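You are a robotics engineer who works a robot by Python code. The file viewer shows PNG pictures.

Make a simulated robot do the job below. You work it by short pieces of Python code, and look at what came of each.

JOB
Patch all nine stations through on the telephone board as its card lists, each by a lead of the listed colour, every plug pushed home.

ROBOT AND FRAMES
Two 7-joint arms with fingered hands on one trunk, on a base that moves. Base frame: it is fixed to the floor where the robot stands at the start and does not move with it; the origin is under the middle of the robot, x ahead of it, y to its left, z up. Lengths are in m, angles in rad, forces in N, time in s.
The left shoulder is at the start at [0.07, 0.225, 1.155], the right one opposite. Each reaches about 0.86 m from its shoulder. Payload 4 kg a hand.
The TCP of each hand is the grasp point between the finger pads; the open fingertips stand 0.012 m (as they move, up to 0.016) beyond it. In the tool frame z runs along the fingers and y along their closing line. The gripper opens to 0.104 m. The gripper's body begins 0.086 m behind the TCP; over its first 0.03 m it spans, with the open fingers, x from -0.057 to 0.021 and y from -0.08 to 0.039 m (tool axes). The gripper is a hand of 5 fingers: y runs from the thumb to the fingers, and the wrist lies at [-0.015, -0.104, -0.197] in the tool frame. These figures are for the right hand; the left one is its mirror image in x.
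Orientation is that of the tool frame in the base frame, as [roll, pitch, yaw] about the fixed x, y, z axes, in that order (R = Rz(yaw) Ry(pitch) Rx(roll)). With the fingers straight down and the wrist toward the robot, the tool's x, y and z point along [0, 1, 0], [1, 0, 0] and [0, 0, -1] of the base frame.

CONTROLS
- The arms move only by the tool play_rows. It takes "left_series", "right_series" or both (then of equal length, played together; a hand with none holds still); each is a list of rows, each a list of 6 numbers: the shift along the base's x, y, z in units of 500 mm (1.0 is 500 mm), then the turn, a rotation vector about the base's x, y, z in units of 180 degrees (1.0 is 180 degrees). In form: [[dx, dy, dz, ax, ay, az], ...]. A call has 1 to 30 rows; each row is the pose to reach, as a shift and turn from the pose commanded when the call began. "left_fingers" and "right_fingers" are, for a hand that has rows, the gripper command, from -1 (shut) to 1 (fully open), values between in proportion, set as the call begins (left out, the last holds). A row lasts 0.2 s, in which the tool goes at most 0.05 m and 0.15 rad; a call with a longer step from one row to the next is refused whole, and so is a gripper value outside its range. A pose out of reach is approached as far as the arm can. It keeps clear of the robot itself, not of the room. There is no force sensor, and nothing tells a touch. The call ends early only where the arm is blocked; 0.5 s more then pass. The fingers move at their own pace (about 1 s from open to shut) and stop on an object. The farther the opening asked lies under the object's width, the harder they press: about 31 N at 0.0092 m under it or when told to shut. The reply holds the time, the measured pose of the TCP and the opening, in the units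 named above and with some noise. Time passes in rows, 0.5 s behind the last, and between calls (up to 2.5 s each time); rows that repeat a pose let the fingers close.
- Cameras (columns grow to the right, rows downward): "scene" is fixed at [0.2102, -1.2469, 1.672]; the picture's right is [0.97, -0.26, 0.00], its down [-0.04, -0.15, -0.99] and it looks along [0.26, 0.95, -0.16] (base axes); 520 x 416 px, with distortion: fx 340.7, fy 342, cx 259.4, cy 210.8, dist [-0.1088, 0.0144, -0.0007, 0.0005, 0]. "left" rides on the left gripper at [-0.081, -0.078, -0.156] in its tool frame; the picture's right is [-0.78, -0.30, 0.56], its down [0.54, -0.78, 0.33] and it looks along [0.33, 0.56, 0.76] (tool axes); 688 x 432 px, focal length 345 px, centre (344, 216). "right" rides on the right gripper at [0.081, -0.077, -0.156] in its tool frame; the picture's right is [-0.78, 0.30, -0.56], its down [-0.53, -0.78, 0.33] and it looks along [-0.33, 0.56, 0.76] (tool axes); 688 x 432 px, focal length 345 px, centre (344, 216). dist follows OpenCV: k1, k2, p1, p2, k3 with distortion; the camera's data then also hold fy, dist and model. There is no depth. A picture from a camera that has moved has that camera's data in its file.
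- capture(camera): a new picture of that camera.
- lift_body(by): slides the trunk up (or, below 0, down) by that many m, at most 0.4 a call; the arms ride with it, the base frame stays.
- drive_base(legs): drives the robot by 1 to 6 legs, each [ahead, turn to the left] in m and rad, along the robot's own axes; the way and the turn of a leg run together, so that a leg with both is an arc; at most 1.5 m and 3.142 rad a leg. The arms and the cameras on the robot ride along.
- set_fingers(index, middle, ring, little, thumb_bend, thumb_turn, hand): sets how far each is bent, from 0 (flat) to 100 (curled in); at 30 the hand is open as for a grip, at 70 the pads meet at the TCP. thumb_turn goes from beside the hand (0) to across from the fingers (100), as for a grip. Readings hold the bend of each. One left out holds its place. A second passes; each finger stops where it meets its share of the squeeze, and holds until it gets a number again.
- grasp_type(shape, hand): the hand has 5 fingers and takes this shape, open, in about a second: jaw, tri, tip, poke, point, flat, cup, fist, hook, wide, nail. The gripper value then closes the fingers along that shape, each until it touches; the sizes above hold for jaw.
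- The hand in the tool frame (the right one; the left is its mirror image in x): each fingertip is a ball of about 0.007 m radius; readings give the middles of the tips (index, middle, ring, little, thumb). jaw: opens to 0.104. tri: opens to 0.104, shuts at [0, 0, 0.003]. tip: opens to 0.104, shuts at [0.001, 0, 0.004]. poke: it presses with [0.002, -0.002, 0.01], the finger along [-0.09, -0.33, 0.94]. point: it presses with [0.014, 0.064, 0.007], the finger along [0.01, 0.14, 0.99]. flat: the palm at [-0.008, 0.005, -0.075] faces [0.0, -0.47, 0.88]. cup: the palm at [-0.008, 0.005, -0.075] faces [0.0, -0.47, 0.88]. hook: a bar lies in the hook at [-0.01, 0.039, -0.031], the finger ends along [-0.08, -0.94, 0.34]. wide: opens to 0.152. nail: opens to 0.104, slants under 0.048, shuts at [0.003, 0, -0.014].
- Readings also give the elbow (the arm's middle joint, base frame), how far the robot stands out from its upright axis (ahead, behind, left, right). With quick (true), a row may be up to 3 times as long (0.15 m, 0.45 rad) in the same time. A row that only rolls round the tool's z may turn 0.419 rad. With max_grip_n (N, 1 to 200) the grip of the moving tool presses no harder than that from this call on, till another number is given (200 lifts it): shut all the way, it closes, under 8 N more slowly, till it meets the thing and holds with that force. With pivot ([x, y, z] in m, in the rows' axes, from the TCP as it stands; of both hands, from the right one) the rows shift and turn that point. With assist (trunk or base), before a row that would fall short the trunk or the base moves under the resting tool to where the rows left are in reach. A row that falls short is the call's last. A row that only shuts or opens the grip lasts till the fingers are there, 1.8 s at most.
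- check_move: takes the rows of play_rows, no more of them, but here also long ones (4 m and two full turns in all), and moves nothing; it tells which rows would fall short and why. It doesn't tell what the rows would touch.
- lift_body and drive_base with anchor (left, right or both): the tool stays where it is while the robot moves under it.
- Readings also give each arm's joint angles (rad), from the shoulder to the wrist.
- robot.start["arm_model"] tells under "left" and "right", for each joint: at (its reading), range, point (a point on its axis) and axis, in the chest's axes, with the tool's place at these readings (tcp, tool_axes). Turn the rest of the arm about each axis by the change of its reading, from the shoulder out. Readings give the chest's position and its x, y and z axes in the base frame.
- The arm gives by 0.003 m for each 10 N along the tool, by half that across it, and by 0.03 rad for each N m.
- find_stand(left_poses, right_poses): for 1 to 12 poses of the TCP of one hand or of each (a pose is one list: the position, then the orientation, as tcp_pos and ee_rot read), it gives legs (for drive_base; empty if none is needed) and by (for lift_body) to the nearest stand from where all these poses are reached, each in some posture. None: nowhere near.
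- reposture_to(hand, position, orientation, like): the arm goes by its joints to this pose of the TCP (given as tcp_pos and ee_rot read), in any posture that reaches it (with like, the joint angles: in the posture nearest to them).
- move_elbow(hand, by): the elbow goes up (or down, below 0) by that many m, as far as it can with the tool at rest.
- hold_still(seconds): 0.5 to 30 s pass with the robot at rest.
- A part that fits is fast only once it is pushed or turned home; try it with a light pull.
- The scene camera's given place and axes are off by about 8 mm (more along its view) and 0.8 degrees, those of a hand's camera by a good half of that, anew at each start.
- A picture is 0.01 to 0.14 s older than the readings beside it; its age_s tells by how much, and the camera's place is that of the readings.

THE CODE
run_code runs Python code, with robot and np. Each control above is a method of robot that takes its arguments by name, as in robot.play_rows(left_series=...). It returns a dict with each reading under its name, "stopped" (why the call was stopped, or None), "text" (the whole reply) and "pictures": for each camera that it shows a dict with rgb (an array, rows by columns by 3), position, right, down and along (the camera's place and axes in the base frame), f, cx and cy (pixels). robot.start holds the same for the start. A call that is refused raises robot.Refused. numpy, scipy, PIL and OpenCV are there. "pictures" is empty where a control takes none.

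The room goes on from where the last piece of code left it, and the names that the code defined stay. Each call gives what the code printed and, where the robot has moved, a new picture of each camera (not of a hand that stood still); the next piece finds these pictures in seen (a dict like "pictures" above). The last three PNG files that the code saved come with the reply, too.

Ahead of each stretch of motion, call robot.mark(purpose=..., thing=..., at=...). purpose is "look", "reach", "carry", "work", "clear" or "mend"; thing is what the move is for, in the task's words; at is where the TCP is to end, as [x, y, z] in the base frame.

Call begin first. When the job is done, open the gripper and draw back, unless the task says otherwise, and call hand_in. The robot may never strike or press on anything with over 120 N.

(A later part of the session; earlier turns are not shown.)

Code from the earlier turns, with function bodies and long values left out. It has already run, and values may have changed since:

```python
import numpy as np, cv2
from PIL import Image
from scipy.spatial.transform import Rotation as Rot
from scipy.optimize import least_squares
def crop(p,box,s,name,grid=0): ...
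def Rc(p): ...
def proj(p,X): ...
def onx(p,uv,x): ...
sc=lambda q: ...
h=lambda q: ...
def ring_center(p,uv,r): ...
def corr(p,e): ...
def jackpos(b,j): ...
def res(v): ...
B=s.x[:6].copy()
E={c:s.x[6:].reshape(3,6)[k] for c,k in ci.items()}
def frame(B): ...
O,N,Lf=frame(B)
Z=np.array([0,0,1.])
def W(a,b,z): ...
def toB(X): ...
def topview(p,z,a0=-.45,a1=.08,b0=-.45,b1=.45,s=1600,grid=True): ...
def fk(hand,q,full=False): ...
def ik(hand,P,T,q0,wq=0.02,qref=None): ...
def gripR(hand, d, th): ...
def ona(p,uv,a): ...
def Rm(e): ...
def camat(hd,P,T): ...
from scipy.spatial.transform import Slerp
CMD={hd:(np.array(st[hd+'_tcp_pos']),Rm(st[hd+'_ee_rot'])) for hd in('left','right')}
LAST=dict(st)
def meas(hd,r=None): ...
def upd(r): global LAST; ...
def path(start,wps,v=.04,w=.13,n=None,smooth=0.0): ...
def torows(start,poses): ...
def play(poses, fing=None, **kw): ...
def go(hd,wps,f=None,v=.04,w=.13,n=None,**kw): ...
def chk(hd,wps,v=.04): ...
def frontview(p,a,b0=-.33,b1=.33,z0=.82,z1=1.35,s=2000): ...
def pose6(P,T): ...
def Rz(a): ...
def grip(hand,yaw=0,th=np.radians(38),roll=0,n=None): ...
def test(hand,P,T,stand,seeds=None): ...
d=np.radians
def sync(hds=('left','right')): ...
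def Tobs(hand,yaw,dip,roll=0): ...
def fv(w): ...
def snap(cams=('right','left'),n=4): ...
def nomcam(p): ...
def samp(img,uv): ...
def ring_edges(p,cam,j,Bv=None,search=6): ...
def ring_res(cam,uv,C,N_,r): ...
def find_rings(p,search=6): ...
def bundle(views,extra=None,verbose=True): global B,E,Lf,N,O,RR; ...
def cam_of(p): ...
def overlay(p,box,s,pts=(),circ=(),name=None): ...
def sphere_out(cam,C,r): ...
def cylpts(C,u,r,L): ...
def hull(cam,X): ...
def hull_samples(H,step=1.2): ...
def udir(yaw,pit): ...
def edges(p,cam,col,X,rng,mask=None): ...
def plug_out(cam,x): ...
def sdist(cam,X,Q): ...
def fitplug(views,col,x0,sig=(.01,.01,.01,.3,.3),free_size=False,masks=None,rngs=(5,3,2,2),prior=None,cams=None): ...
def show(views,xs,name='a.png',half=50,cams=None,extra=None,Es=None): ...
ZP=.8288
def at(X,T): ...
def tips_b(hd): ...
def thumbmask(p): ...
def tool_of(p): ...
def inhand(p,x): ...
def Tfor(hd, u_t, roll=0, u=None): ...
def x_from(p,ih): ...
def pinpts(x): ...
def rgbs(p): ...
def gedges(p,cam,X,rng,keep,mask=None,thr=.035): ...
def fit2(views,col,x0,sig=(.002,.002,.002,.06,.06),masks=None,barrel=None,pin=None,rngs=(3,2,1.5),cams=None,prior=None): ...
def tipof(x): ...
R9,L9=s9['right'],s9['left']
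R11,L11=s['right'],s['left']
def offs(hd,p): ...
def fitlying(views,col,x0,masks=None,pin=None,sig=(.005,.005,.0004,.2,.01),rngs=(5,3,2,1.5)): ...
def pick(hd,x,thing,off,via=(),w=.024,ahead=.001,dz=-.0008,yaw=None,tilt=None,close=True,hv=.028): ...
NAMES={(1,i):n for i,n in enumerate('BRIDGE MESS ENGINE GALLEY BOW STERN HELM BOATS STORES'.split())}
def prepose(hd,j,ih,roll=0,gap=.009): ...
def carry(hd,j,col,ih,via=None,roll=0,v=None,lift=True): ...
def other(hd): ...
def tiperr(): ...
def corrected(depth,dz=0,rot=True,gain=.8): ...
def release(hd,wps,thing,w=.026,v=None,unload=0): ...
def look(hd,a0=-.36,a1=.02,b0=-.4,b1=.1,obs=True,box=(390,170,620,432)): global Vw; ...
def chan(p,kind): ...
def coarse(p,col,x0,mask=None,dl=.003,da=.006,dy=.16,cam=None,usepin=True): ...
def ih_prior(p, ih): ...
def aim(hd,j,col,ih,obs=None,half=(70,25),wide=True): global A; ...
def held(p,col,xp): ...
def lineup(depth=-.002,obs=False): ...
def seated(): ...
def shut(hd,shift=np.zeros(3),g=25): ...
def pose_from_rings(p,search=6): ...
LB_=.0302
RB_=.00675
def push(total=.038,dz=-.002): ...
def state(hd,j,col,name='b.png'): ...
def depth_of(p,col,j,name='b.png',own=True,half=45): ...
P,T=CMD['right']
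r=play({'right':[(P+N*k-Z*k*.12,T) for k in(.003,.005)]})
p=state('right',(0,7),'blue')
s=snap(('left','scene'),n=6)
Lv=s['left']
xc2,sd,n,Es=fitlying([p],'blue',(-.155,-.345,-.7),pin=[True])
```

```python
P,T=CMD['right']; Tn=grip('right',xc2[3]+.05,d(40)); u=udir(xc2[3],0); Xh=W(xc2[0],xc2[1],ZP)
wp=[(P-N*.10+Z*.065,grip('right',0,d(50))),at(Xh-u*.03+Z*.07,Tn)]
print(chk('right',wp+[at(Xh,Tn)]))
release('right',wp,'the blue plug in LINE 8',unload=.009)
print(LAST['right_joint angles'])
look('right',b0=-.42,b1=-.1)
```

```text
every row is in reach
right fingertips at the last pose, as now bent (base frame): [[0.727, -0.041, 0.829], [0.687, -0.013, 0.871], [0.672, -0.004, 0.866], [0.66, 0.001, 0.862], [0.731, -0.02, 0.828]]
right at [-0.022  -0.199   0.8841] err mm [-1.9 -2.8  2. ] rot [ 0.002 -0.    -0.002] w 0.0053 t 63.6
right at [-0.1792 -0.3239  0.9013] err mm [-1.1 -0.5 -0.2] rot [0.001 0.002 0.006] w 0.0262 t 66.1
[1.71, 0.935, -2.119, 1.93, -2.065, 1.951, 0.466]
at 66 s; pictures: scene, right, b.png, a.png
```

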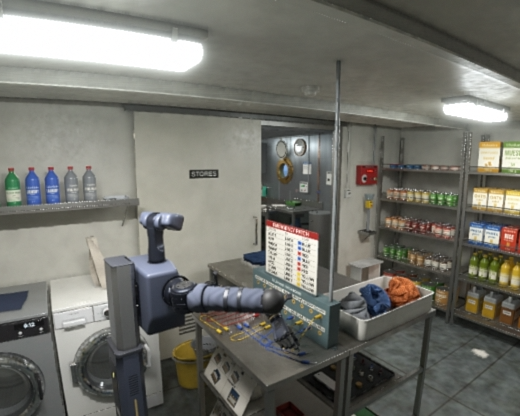

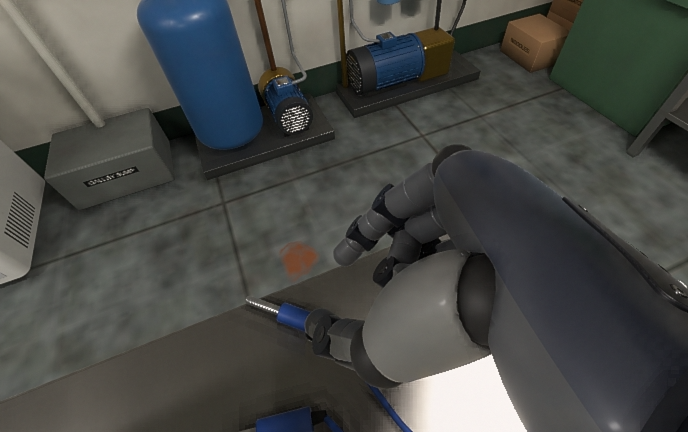

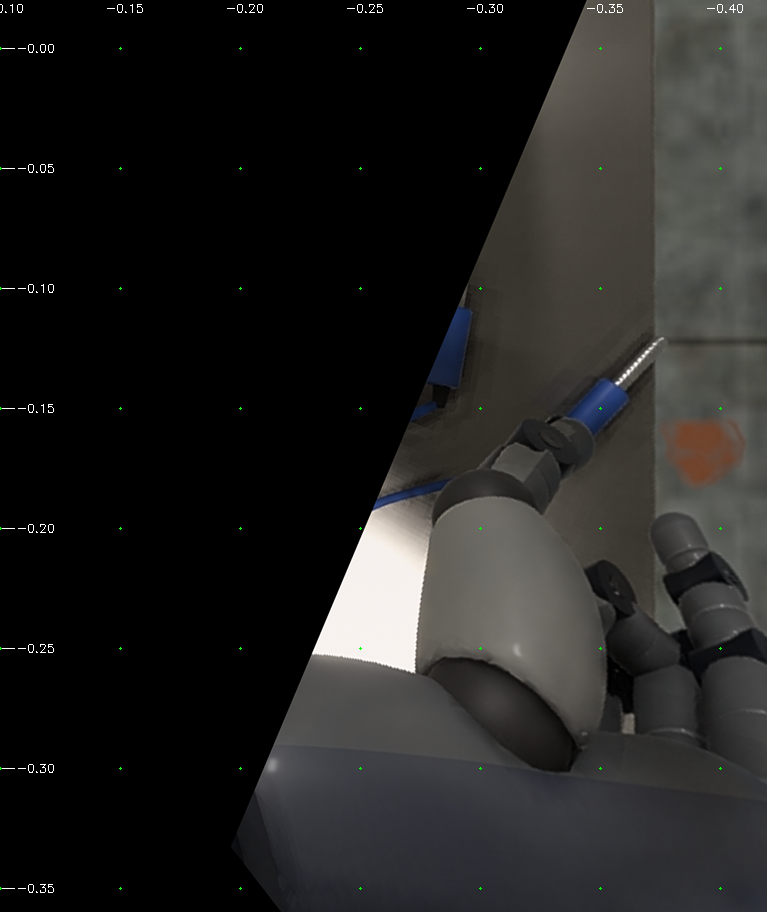

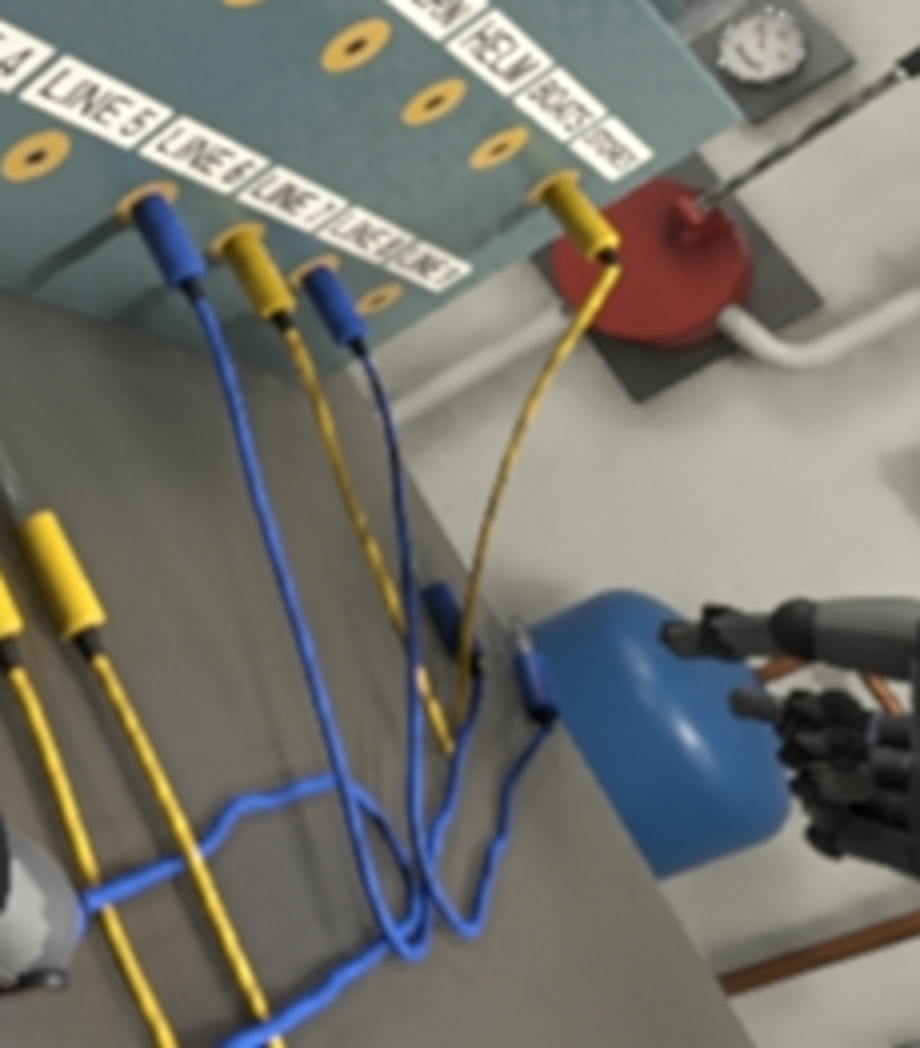

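```python
Rv=Vw['right']
x,sd,n,Es=fitlying([Rv],'blue',(xc2[0],xc2[1],xc2[3]),masks=[thumbmask(Rv)],pin=[True],sig=(.002,.002,.0004,.05,.01),rngs=(3,2,1.5)); print(x,n)
xp=(x+xc2)/2
th=d(42)
pick('right',xp,'the second plug of the blue lead',N*(-.001)-Lf*.0013,w=.025,ahead=-.002,dz=-.0008,yaw=xp[3]+.03)
Rg=snap(('right',))['right']; pose_from_rings(Rg); ih=held(Rg,'blue',xp)
j=(1,4); Pp,T=prepose('right',j,ih); print(chk('right',[(Pp,T),(Pp+N*.045,T)]))
```

```text
[-0.1533 -0.3452  0.8288 -0.7749 -0.0036] [(60, 41)]
right at [-0.1579 -0.3432  0.8306] err mm [-1.6 -2.  -0. ] rot [-0.001 -0.007  0.001] w 0.0258 t 67.5
tips [[-0.17, -0.3599, 0.8268], [-0.142, -0.3308, 0.8291]]
right at [-0.1572 -0.3408  0.8322] err mm [-0.9  0.4  1.6] rot [ 0.    -0.008 -0.   ] w 0.0038 t 68.4
[[0.0008, 0.0124, 0.0052], [0.0022, -0.0127, 0.0039]]
held [-0.1532 -0.3445  0.829  -0.7706 -0.0065] [(78, 72)] ih (array([ 0.0021, -0.0003,  0.0059]), array([0.7329, 0.0365, 0.6794])) tips-plug (along,left,up) mm -1.3 -0.2 0.6
every row is in reach
right fingertips at the last pose, as now bent (base frame): [[0.762, 0.33, 0.965], [0.716, 0.331, 0.998], [0.698, 0.327, 0.992], [0.686, 0.324, 0.989], [0.753, 0.353, 0.967]]
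at 68 s; pictures: scene, right, c.png
```

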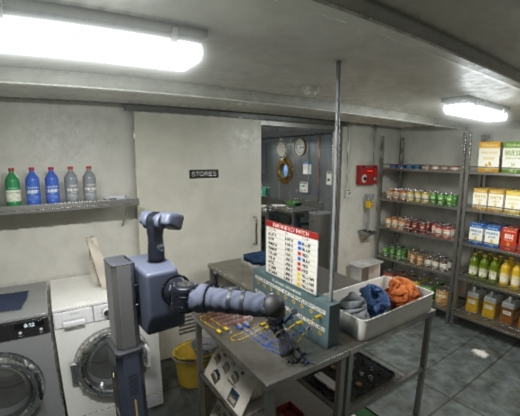

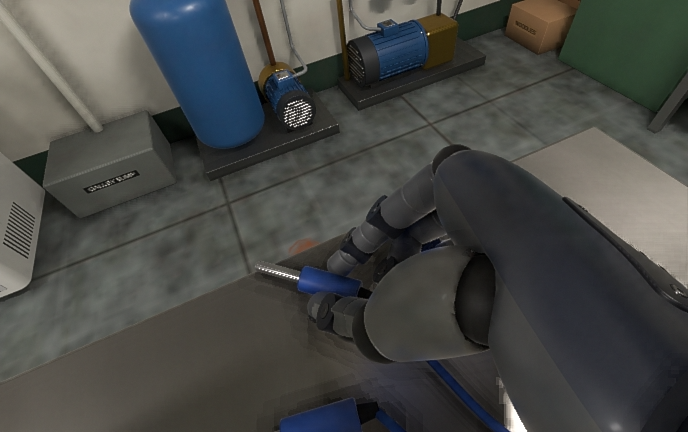

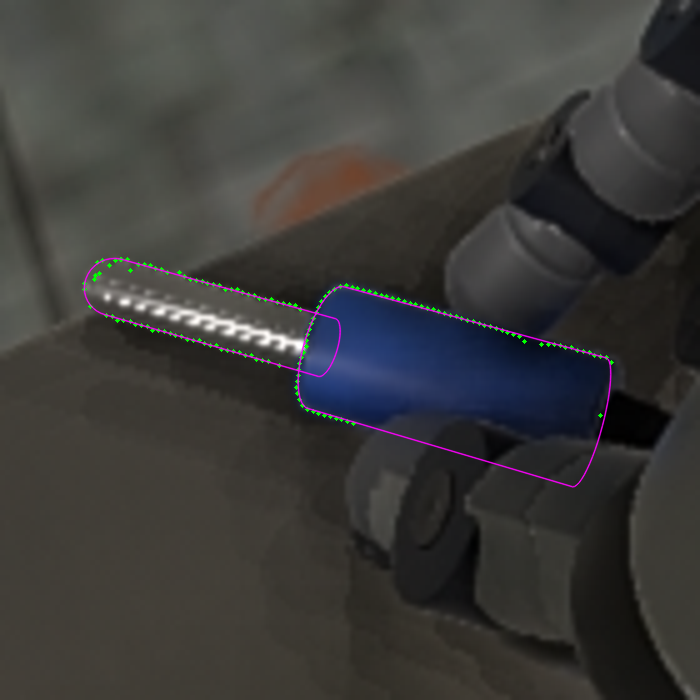

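```python
def mid(T0,T,k): return Slerp([0,1],Rot.from_matrix(np.array([T0,T])))(k).as_matrix()
carry('right',j,'blue',ih,via=lambda P,T0,Pp,T:[(W(-.17,-.325,.90),mid(T0,T,.15)),(W(-.175,-.25,.975),mid(T0,T,.6)),(W(-.15,-.12,1.0),T),(Pp-N*.04-Lf*.02+Z*.012,T)],v=[.035,.04,.045,.045,.025]);
crop(A['s']['left'],(360,120,620,432),3,'b.png')
```

```text
right at [-0.0604  0.0003  0.9675] err mm [-1.3 -0.7 -1. ] rot [-0.003 -0.002  0.001] w 0.0049 t 71.7
[[0.0008, 0.0109, 0.0044], [0.0026, -0.0098, 0.0034]]
rings (array([ 0.2, -0.3,  1. ,  0.2,  0.5,  0.3]), 0.13) 11
pred tip [-9.3 -1.3 -2.1] [-0.0001  0.0009]
own  tip [-10.4   1.4  -3.3] [ 0.0351 -0.0137] [(72, 71)]
both tip [-10.2   1.2  -3.8] [ 0.0365 -0.011 ] [(72, 71), (0, 30)]
ih (array([ 0.0007, -0.0003,  0.0062]), array([ 0.7253, -0.0002,  0.6884])) tips mid [0.0017 0.0006 0.0039]
at 72 s; pictures: scene, right, a.png, b.png
```

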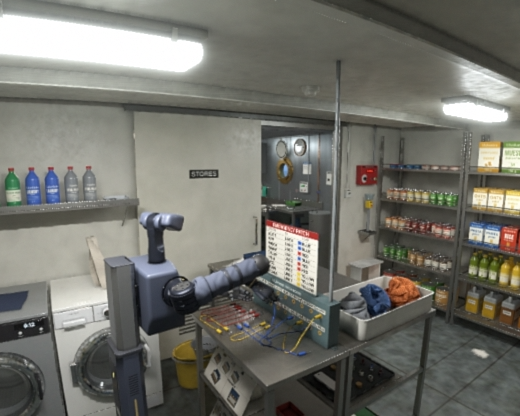

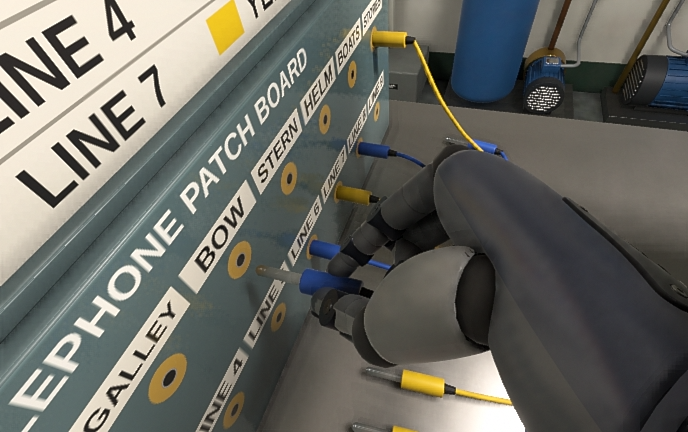

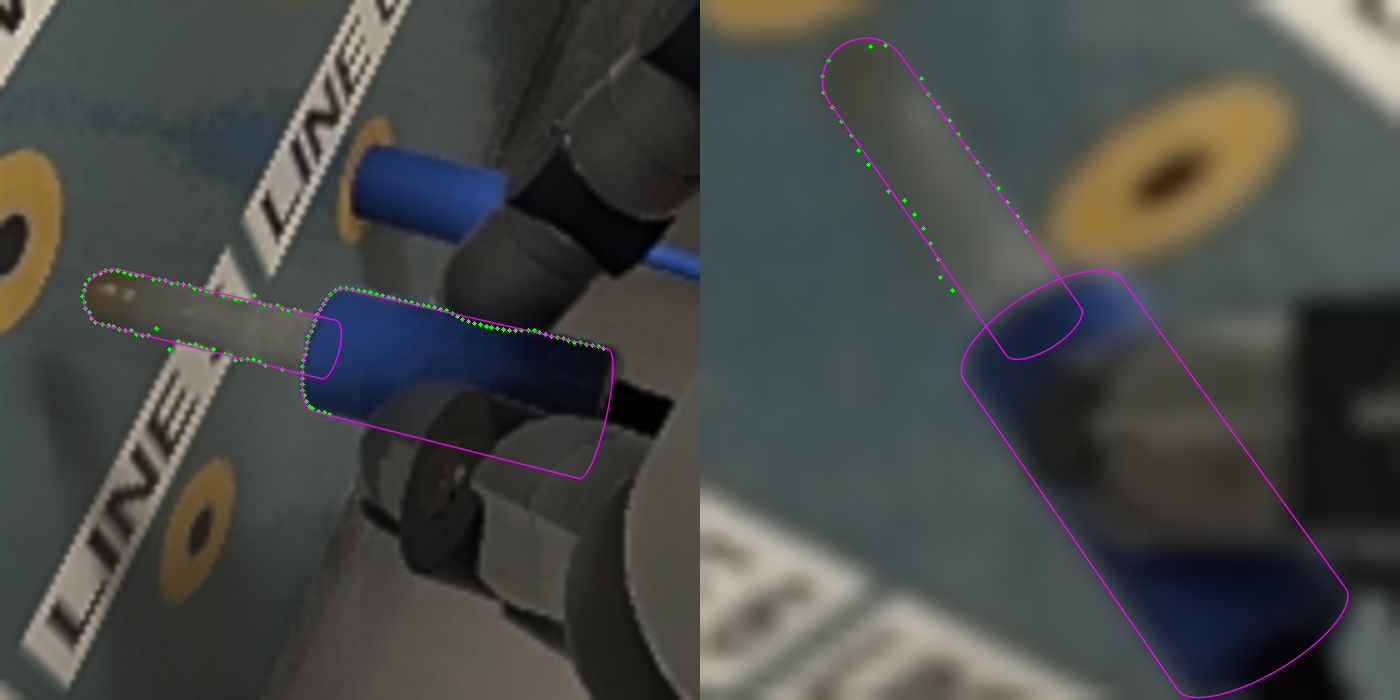

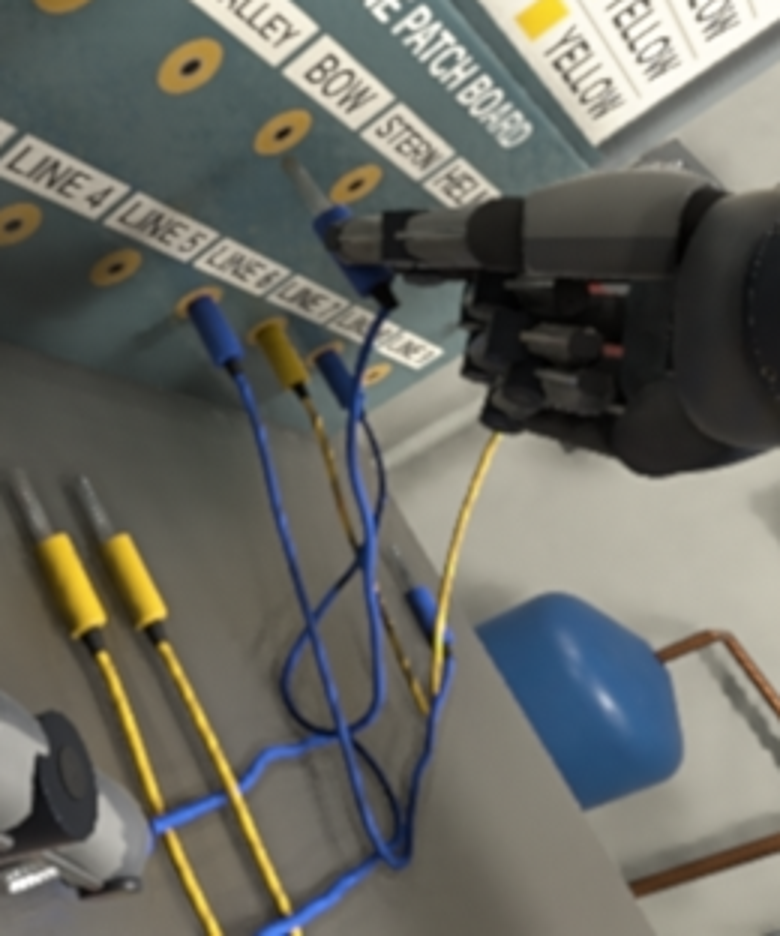

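```python
def seated():
    hd=A['hd']; p=state(hd,A['j'],A['col']); A['pin']=p; P,T=tool_of(p); A['lag']=(p['cmd'][0]-P)@N; A['face']=depth_of(p,A['col'],A['j'],None)[0]; return A['face']
def push(total=.038,dz=-.001):
    hd=A['hd']; e=tiperr()/1e3; P1,T=corrected(min(e[0]+.003,0.001) if e[0]>-.005 else -.003); P2,_=corrected(total,dz); Pm,_=corrected(.028,0)
    robot.mark(purpose='work',thing='push the %s plug into %s'%(A['col'],NAMES[A['j']]),at=(P2-N*.006).tolist())
    ps=path(CMD[hd],[(P1,T),(P1+N*.007,T),(Pm,T)],v=[.004,.004,.007])+[(Pm+(P2-Pm)*k,T) for k in(.45,.8,1)]
    r=play({hd:ps}); print(np.array(r[hd+'_fingertips'])[[0,4]].tolist())
    return seated()
lineup(obs=True)
if np.linalg.norm(tiperr()[1:])<1.8: push()
```

```text
right at [-0.0514  0.0011  0.9716] err mm [-0.4 -0.1  0. ] rot [-0.002 -0.004  0.003] w 0.0058 t 72.6
rings (array([ 0.1, -0.7,  1.5,  0.6, -0. , -0.1]), 0.13) 6
pred tip [-1.4 -0.   0.9] [0.013  0.0002]
own  tip [-0.5  2.1  0.9] [0.0641 0.0052] [(85, 74)]
both tip [-0.7  2.6  2.2] [0.0725 0.025 ] [(86, 80), (0, 33)]
ih (array([ 0.0014, -0.0002,  0.0067]), array([ 0.741 , -0.0595,  0.6689])) tips mid [ 0.0019 -0.0002  0.004 ]
at 73 s; pictures: scene, right, a.png
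```

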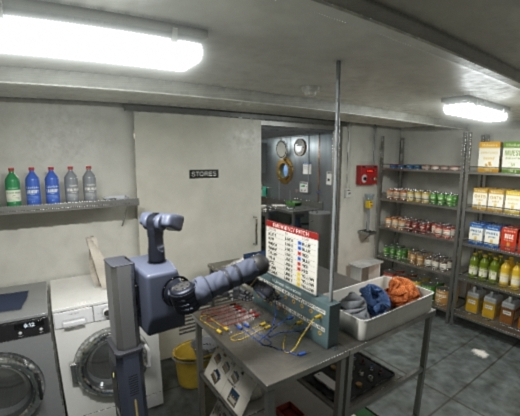

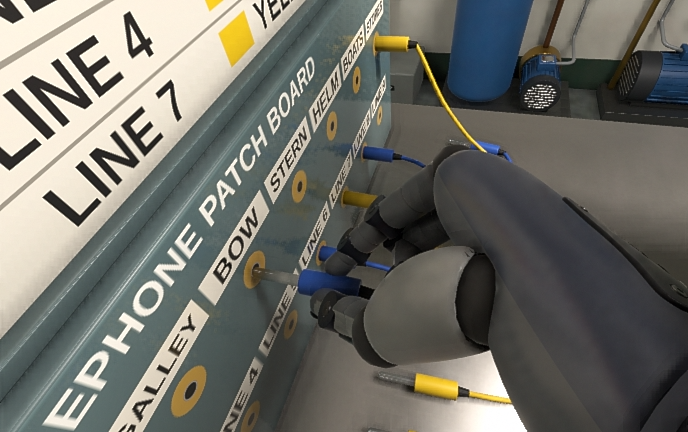

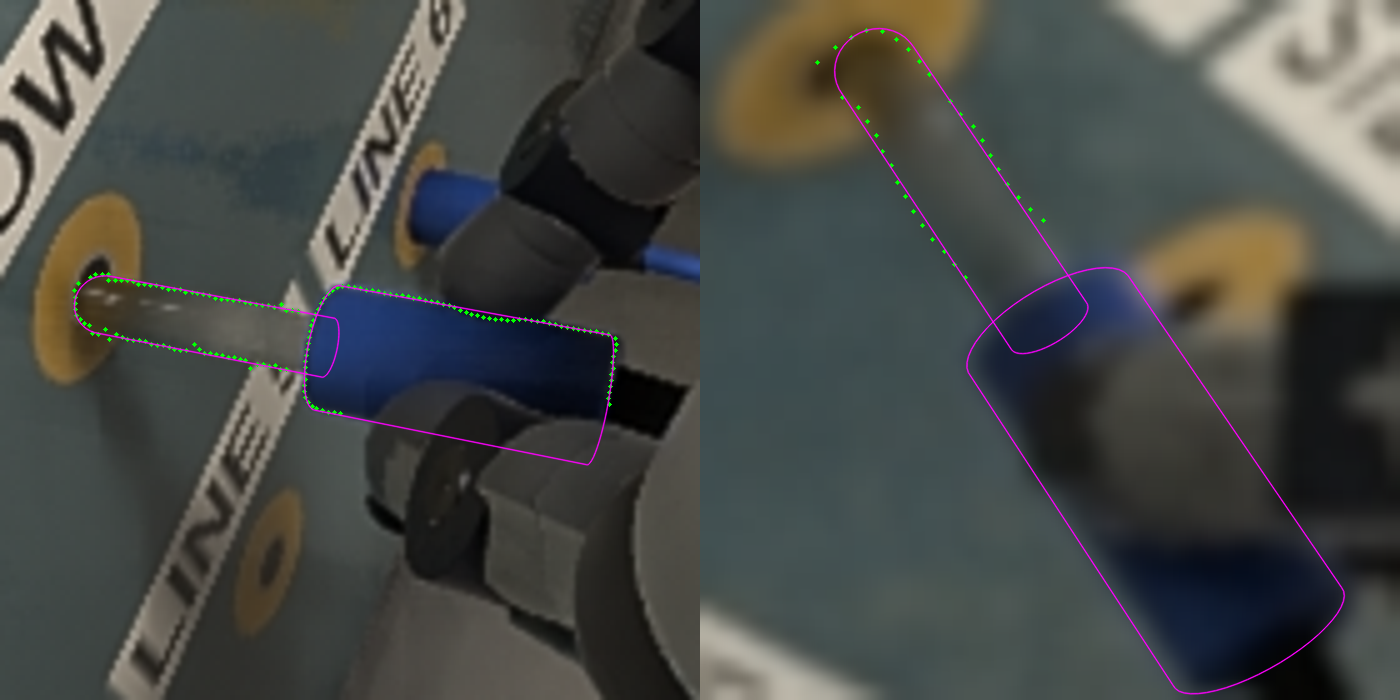

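```python
aim('right',j,'blue',A['ih'],wide=False); print(np.array(LAST['right_fingertips'])[[0,4]],LAST['right_bend'])
```

```text
rings (array([ 0.2, -0.6,  1.5,  0.7, -0.2,  0.1]), 0.12) 7
pred tip [-0.7  2.6  2.2] [0.0725 0.0252]
own  tip [-0.8  2.8  2.5] [0.0734 0.0276] [(85, 79)]
both tip [-0.7  2.6  2.2] [0.0717 0.0234] [(85, 77), (0, 31)]
ih (array([ 0.0015, -0.0003,  0.0066]), array([ 0.7398, -0.0587,  0.6703])) tips mid [ 0.0019 -0.0002  0.004 ]
[[ 0.0015  0.0111  0.0041]
 [ 0.0023 -0.0115  0.0039]] [66.0, 100.0, 100.0, 100.0, 68.0, 100.0]
at 73 s; pictures: a.png
```

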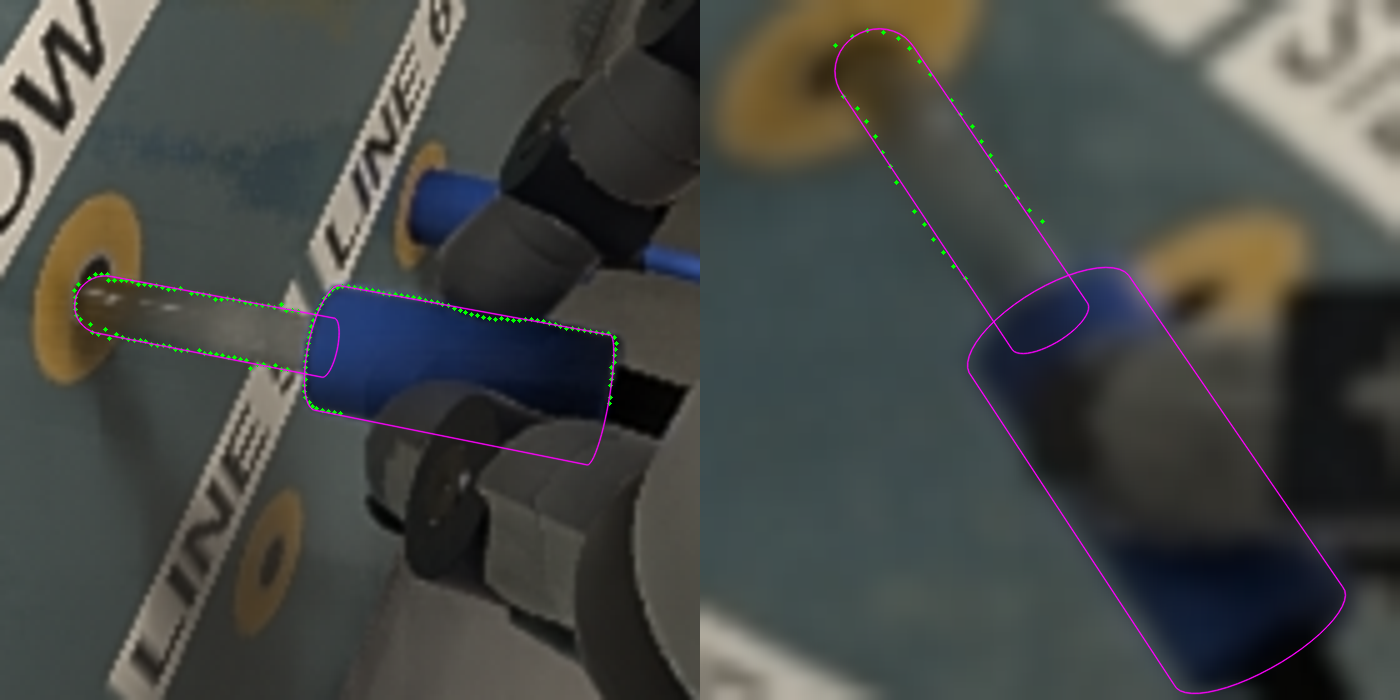

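```python
def lineup(depth=-.002,obs=False):
    hd=A['hd']; P,T=corrected(depth,gain=.9)
    robot.mark(purpose='work',thing='push the %s plug into %s'%(A['col'],NAMES[A['j']]),at=(P+N*(.031-depth)).tolist())
    if tiperr()[0]<-5: go(hd,[(P-N*.003,T),(P,T)],n=2)
    else: go(hd,[(P,T)],n=1)
    return aim(hd,A['j'],A['col'],A['ih'],obs=obs,wide=False)
lineup(obs=True)
if np.linalg.norm(tiperr()[1:])<1.8: push()
```

```text
right at [-0.0518 -0.0006  0.9698] err mm [ 0.4 -1.9 -0.6] rot [-0.001 -0.003 -0.   ] w 0.006 t 73.5
rings (array([ 0.6,  0.8,  0.1, -0.1,  0.4,  0.4]), 0.13) 8
pred tip [-1.8  0.5 -0.6] [0.0179 0.0039]
own  tip [-1.  -0.7 -0.7] [0.0003 0.0213] [(83, 74)]
both tip [-1.3 -0.4 -0. ] [-0.0017  0.0198] [(84, 76), (0, 25)]
ih (array([ 0.0018, -0.0003,  0.007 ]), array([ 0.751 , -0.0391,  0.6591])) tips mid [0.0023 0.0004 0.0034]
right at [-0.0176  0.0012  0.9767] err mm [-4.8 -0.4  6.6] rot [-0.002 -0.009 -0.006] w 0.0042 t 75.7
[[0.0023, 0.0052, 0.0017], [-0.002, -0.0053, 0.0007]]
rings 2 0.15 tips [[-16.4, -5.3, 12.0], [-19.8, 5.3, 9.8]] cmd-true [ 6.2  1.6 -7.5] face [-1.4   1.34]
at 76 s; pictures: scene, right, a.png, b.png
```

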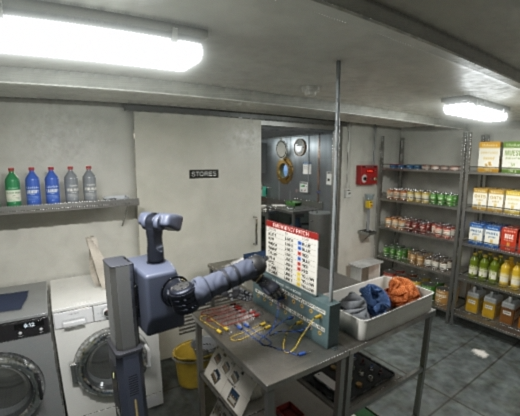

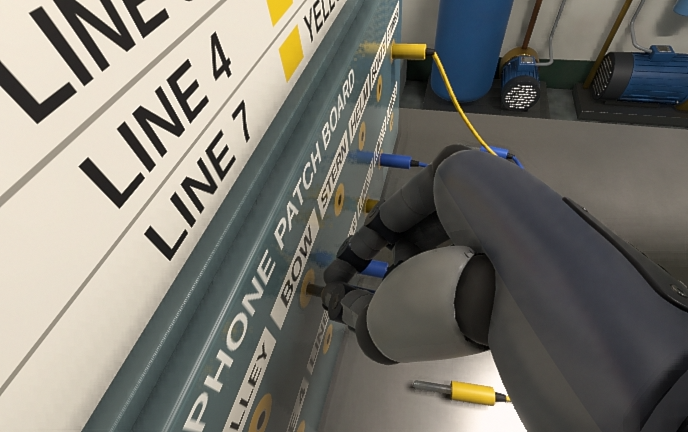

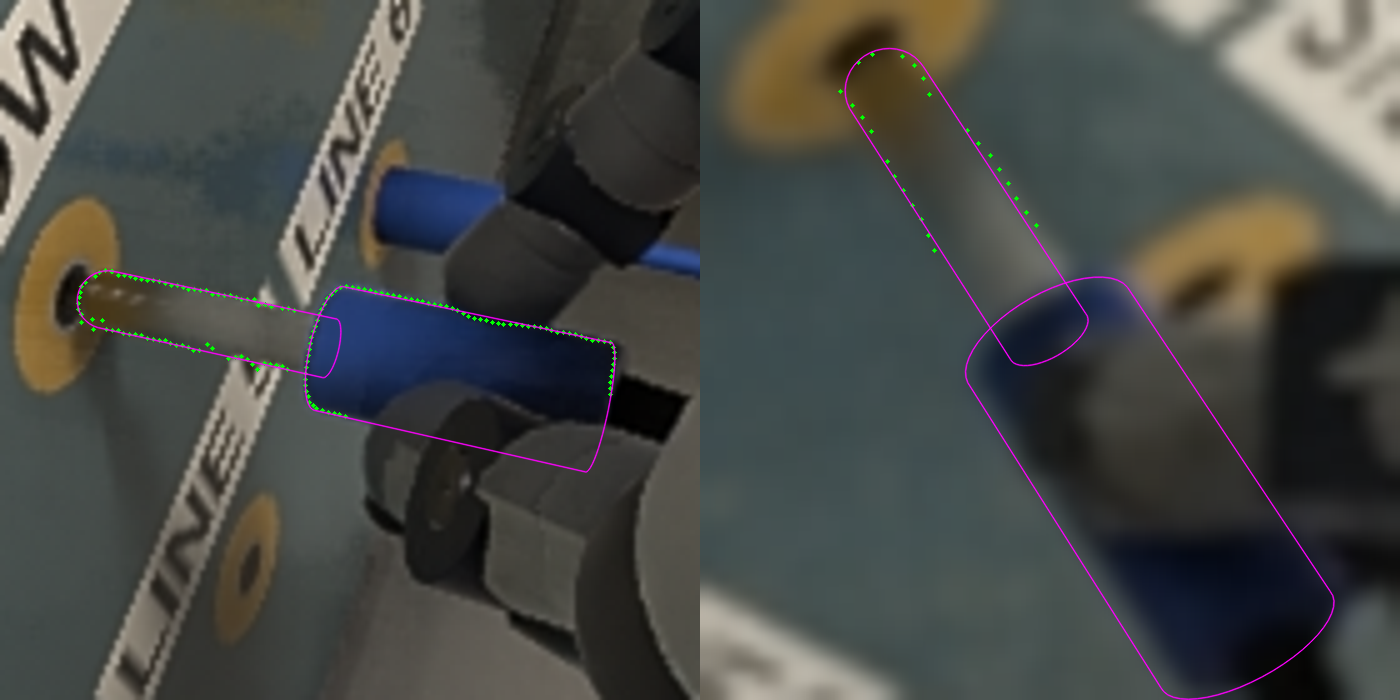

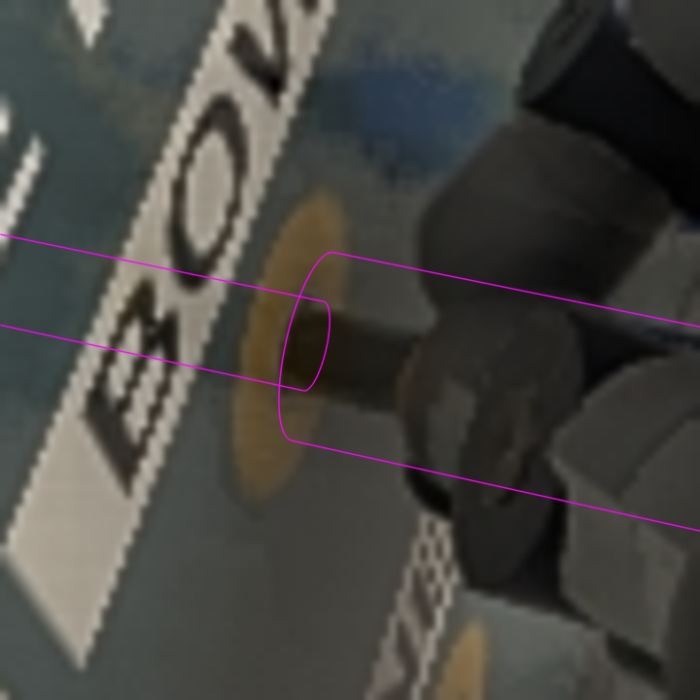

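```python
def regrip(hd,j,col,face,off,tilt=62,pre=(),behind=.0175,w=.021):
    J=jackpos(B,j); Tn=grip(hd,0,d(tilt),ROLL); X=J+N*(face-behind)-Z*.0012-off
    go(hd,list(pre)+[at(X,Tn)],f=fv(w),v=[.01]*(len(pre)+1),w=.14)
    p=snap((hd,))[hd]; pose_from_rings(p); P,T=tool_of(p); tp=np.array([toB(P+T@t)-toB(J) for t in p['tips'][[0,4]]])
    g=depth_of(p,col,j,'c.png'); print('regrip rings',len(p['rings']),'tips',(tp*1e3).round(1).tolist(),'face',g); A.update(hd=hd,j=j,col=col,tp=tp.mean(0),face=g[0],preg=p)
def home(over=.0095,g=24):
    hd=A['hd']; P,T=CMD[hd]; tp=A['tp']; need=-A['face']/1e3-.0004
    P=P-Lf*tp[1]*.7-Z*(tp[2]+.0012)*.7
    robot.mark(purpose='work',thing='push the %s plug home in %s'%(A['col'],NAMES[A['j']]),at=(P+N*need).tolist())
    tot=need+over; ks=list(np.linspace(0,tot-.002,int(np.ceil((tot-.002)/.0048))+1)[1:])+[tot]
    r=play({hd:[(P,T)]*2+[(P+N*k-Z*(min(k,.006)*.15+max(k-need-.003,0)*.15),T) for k in ks]},{hd:-1},max_grip_n=g)
    return seated()
ROLL=0
P,T=CMD['right']
robot.mark(purpose='mend',thing='the blue plug in BOW, not yet home',at=(jackpos(B,j)-N*.03).tolist())
regrip('right',j,'blue',-.0105,-Lf*.001,pre=[(P-N*.006+Z*.006,T)])
```

```text
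right at [-0.0316 -0.0008  0.9659] err mm [-0.5 -1.3 -0.5] rot [-0.001 -0.002  0.001] w 0.0223 t 77.0
regrip rings 9 tips [[-27.1, -19.7, -2.7], [-27.7, 17.9, -2.4]] face (-11.6, 3.15)
at 77 s; pictures: scene, right, left, c.png
```

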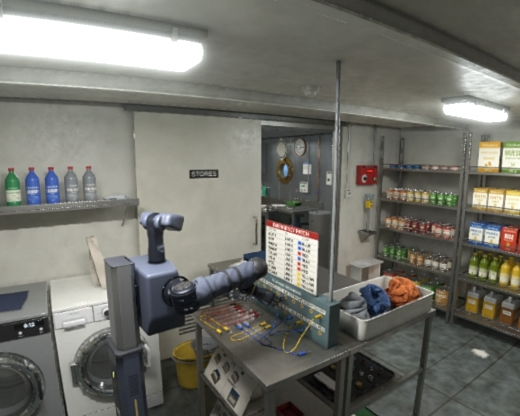

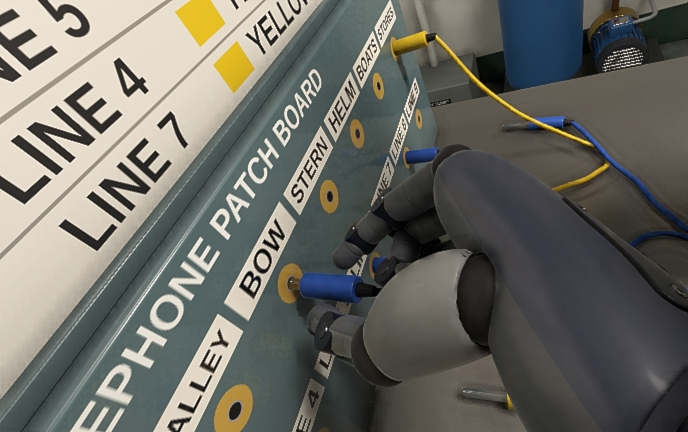

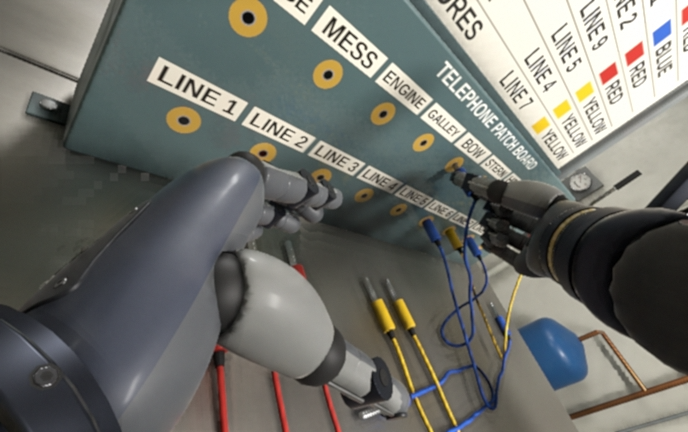

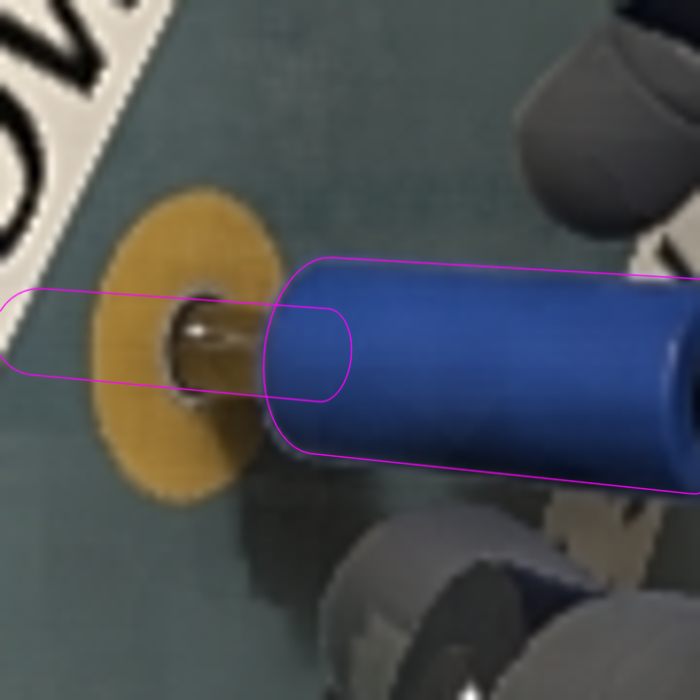

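```python
home()
```

```text
right at [-0.0178 -0.0008  0.966 ] err mm [-7.4 -1.9  0.5] rot [-0.004 -0.    -0.001] w 0.0089 t 78.9
rings 8 0.14 tips [[-13.9, -10.8, -0.4], [-16.4, 10.7, -0.9]] cmd-true [ 7.2  2.3 -1. ] face [-2.4   4.46]
at 79 s; pictures: scene, right, b.png
```

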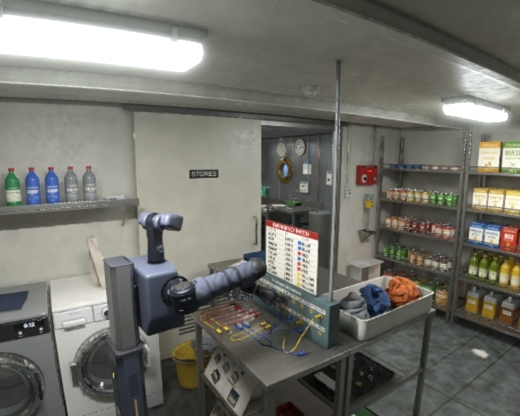

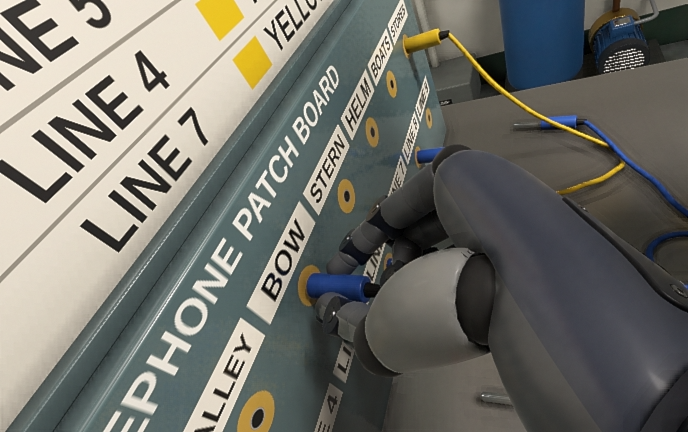

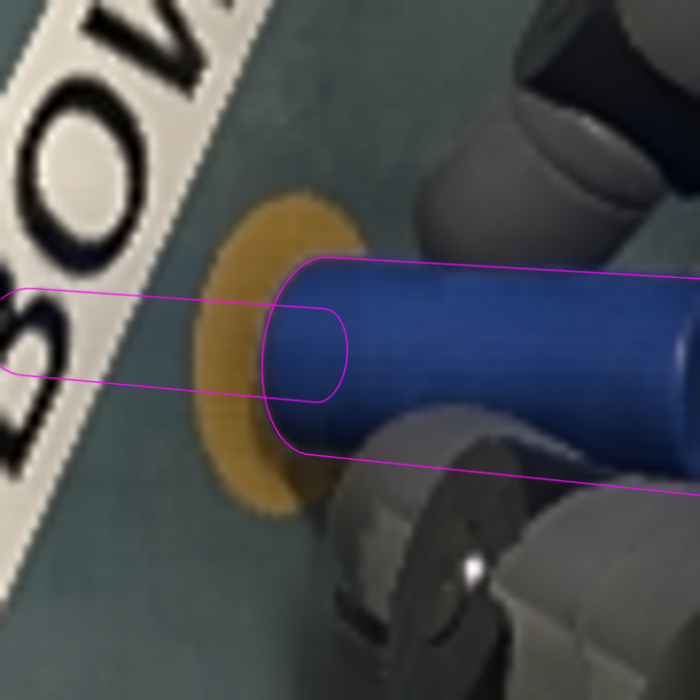

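```python
def topup(k=.005,g=31):
    hd=A['hd']; P,T=CMD[hd]
    play({hd:[(P+N*k*.5-Z*k*.05,T),(P+N*k-Z*k*.1,T)]},{hd:-1},max_grip_n=g); return seated()
topup()
```

```text
right at [-0.0154  0.0002  0.9668] err mm [-10.   -0.9   1.8] rot [-0.002  0.001 -0.002] w 0.0089 t 79.7
rings 7 0.14 tips [[-11.3, -10.3, -0.3], [-13.1, 10.8, -1.2]] cmd-true [ 9.7  1.8 -1.5] face [-0.6   4.83]
at 80 s; pictures: scene, b.png
```

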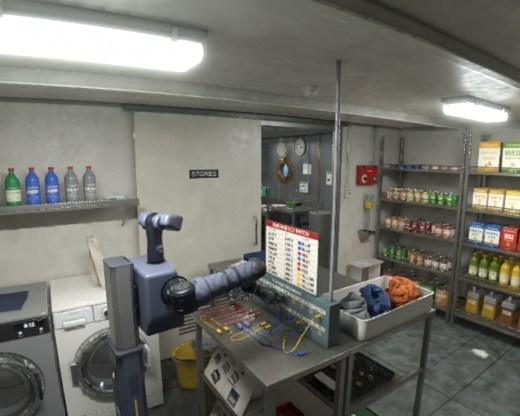

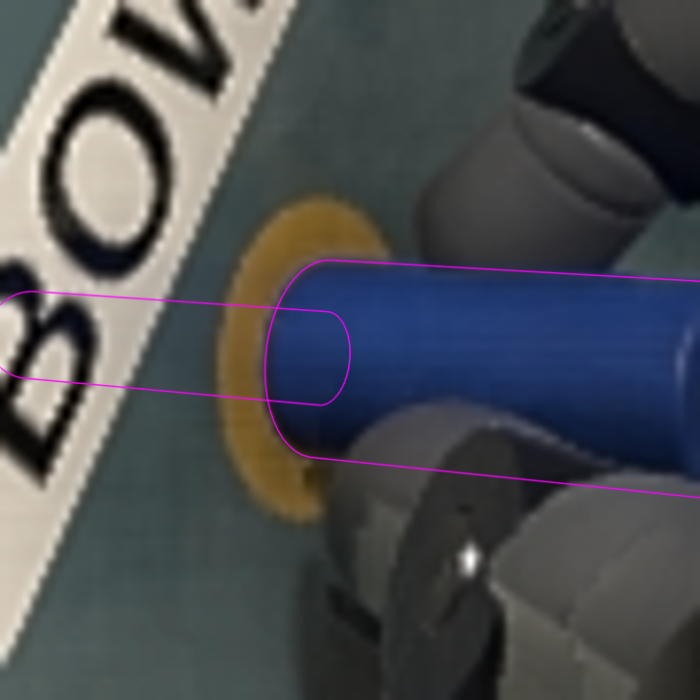

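```python
def fine(p,j,own=True):
    Jb=toB(jackpos(B,j)); cam=cam_of(p); v=np.array([-.0005,-.0308,.0069,0,0]); m=thumbmask(p) if own else None
    mk=lambda v:cylpts(W((v[0]+v[1])/2,Jb[1]+v[3],Jb[2]+v[4]),N,v[2],v[0]-v[1])
    for it in range(3):
        Q,_=gedges(p,cam,mk(v),1.5,lambda q:True,m,thr=.08)
        v=least_squares(lambda v:np.r_[sdist(cam,mk(v),Q)/.4,v[3:]/.00003,(v[2]-.0069)/.00005,(v[0]-v[1]-.0304)/.0003],v,x_scale=1e-3,loss='cauchy').x
    return (v*1e3).round(2),len(Q)
print(fine(A['pin'],j)); topup(.003); print(fine(A['pin'],j))
```

```text
(array([ -0.42, -30.82,   6.71,   0.  ,  -0.  ]), 64)
right at [-0.0141 -0.0001  0.9669] err mm [-11.7  -1.3   2.2] rot [-0.003  0.002 -0.002] w 0.0094 t 80.3
rings 7 0.15 tips [[-11.2, -10.8, 0.1], [-14.7, 10.5, -1.4]] cmd-true [12.   1.6 -2.1] face [-0.4   4.77]
(array([ -0.32, -31.28,   6.68,   0.  ,  -0.  ]), 73)
at 80 s; pictures: scene, b.png
```

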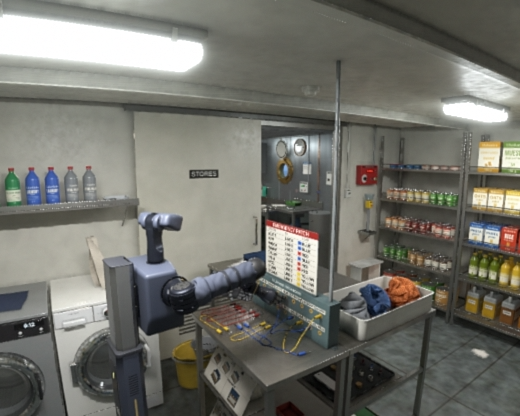

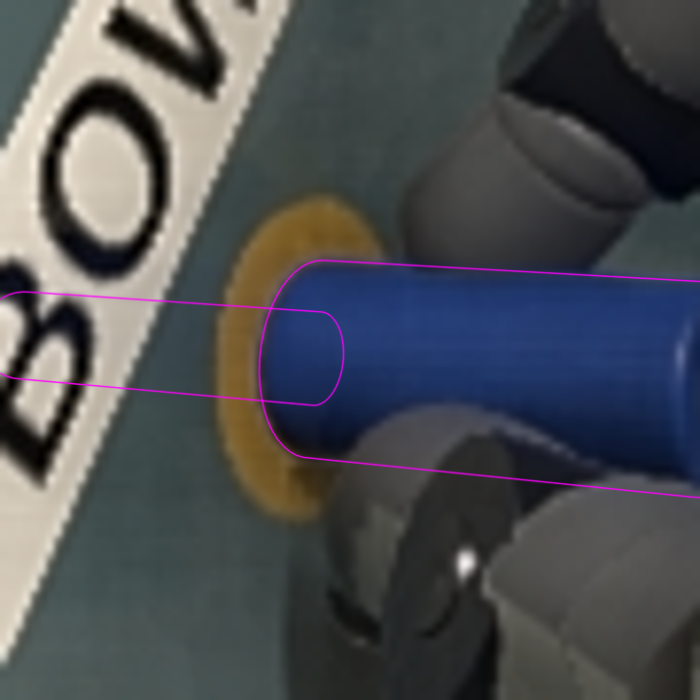

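```python
p=A['pin']; xb,sd,n,Es=fitlying([p],'blue',(-.125,-.29,-.2),pin=[True]); print(xb,n)
P,T=CMD['right']; Tn=grip('right',xb[3],th); u=udir(xb[3],0); Xh=W(xb[0],xb[1],ZP)
wp=[(P-N*.09+Z*.04-Lf*.01,grip('right',0,d(55))),(W(-.18,-.17,.985),mid(T,Tn,.7)),at(Xh-u*.05+Z*.075-Lf*.008,Tn)]
release('right',wp,'the blue plug in BOW',unload=.012,v=[.035,.045,.04])
look('right',b0=-.42,b1=-.1)
```

```text
[-0.1257 -0.289   0.8288 -0.2934 -0.0059] [(53, 37)]
right at [-0.0168  0.0003  0.9667] err mm [-2.4 -0.8  1. ] rot [-0.002 -0.003 -0.004] w 0.0089 t 81.0
right at [-0.1756 -0.2821  0.9059] err mm [ 0.4  0.2 -0.5] rot [-0.     0.     0.006] w 0.0269 t 84.0
at 84 s; pictures: scene, right, left, b.png, a.png
```

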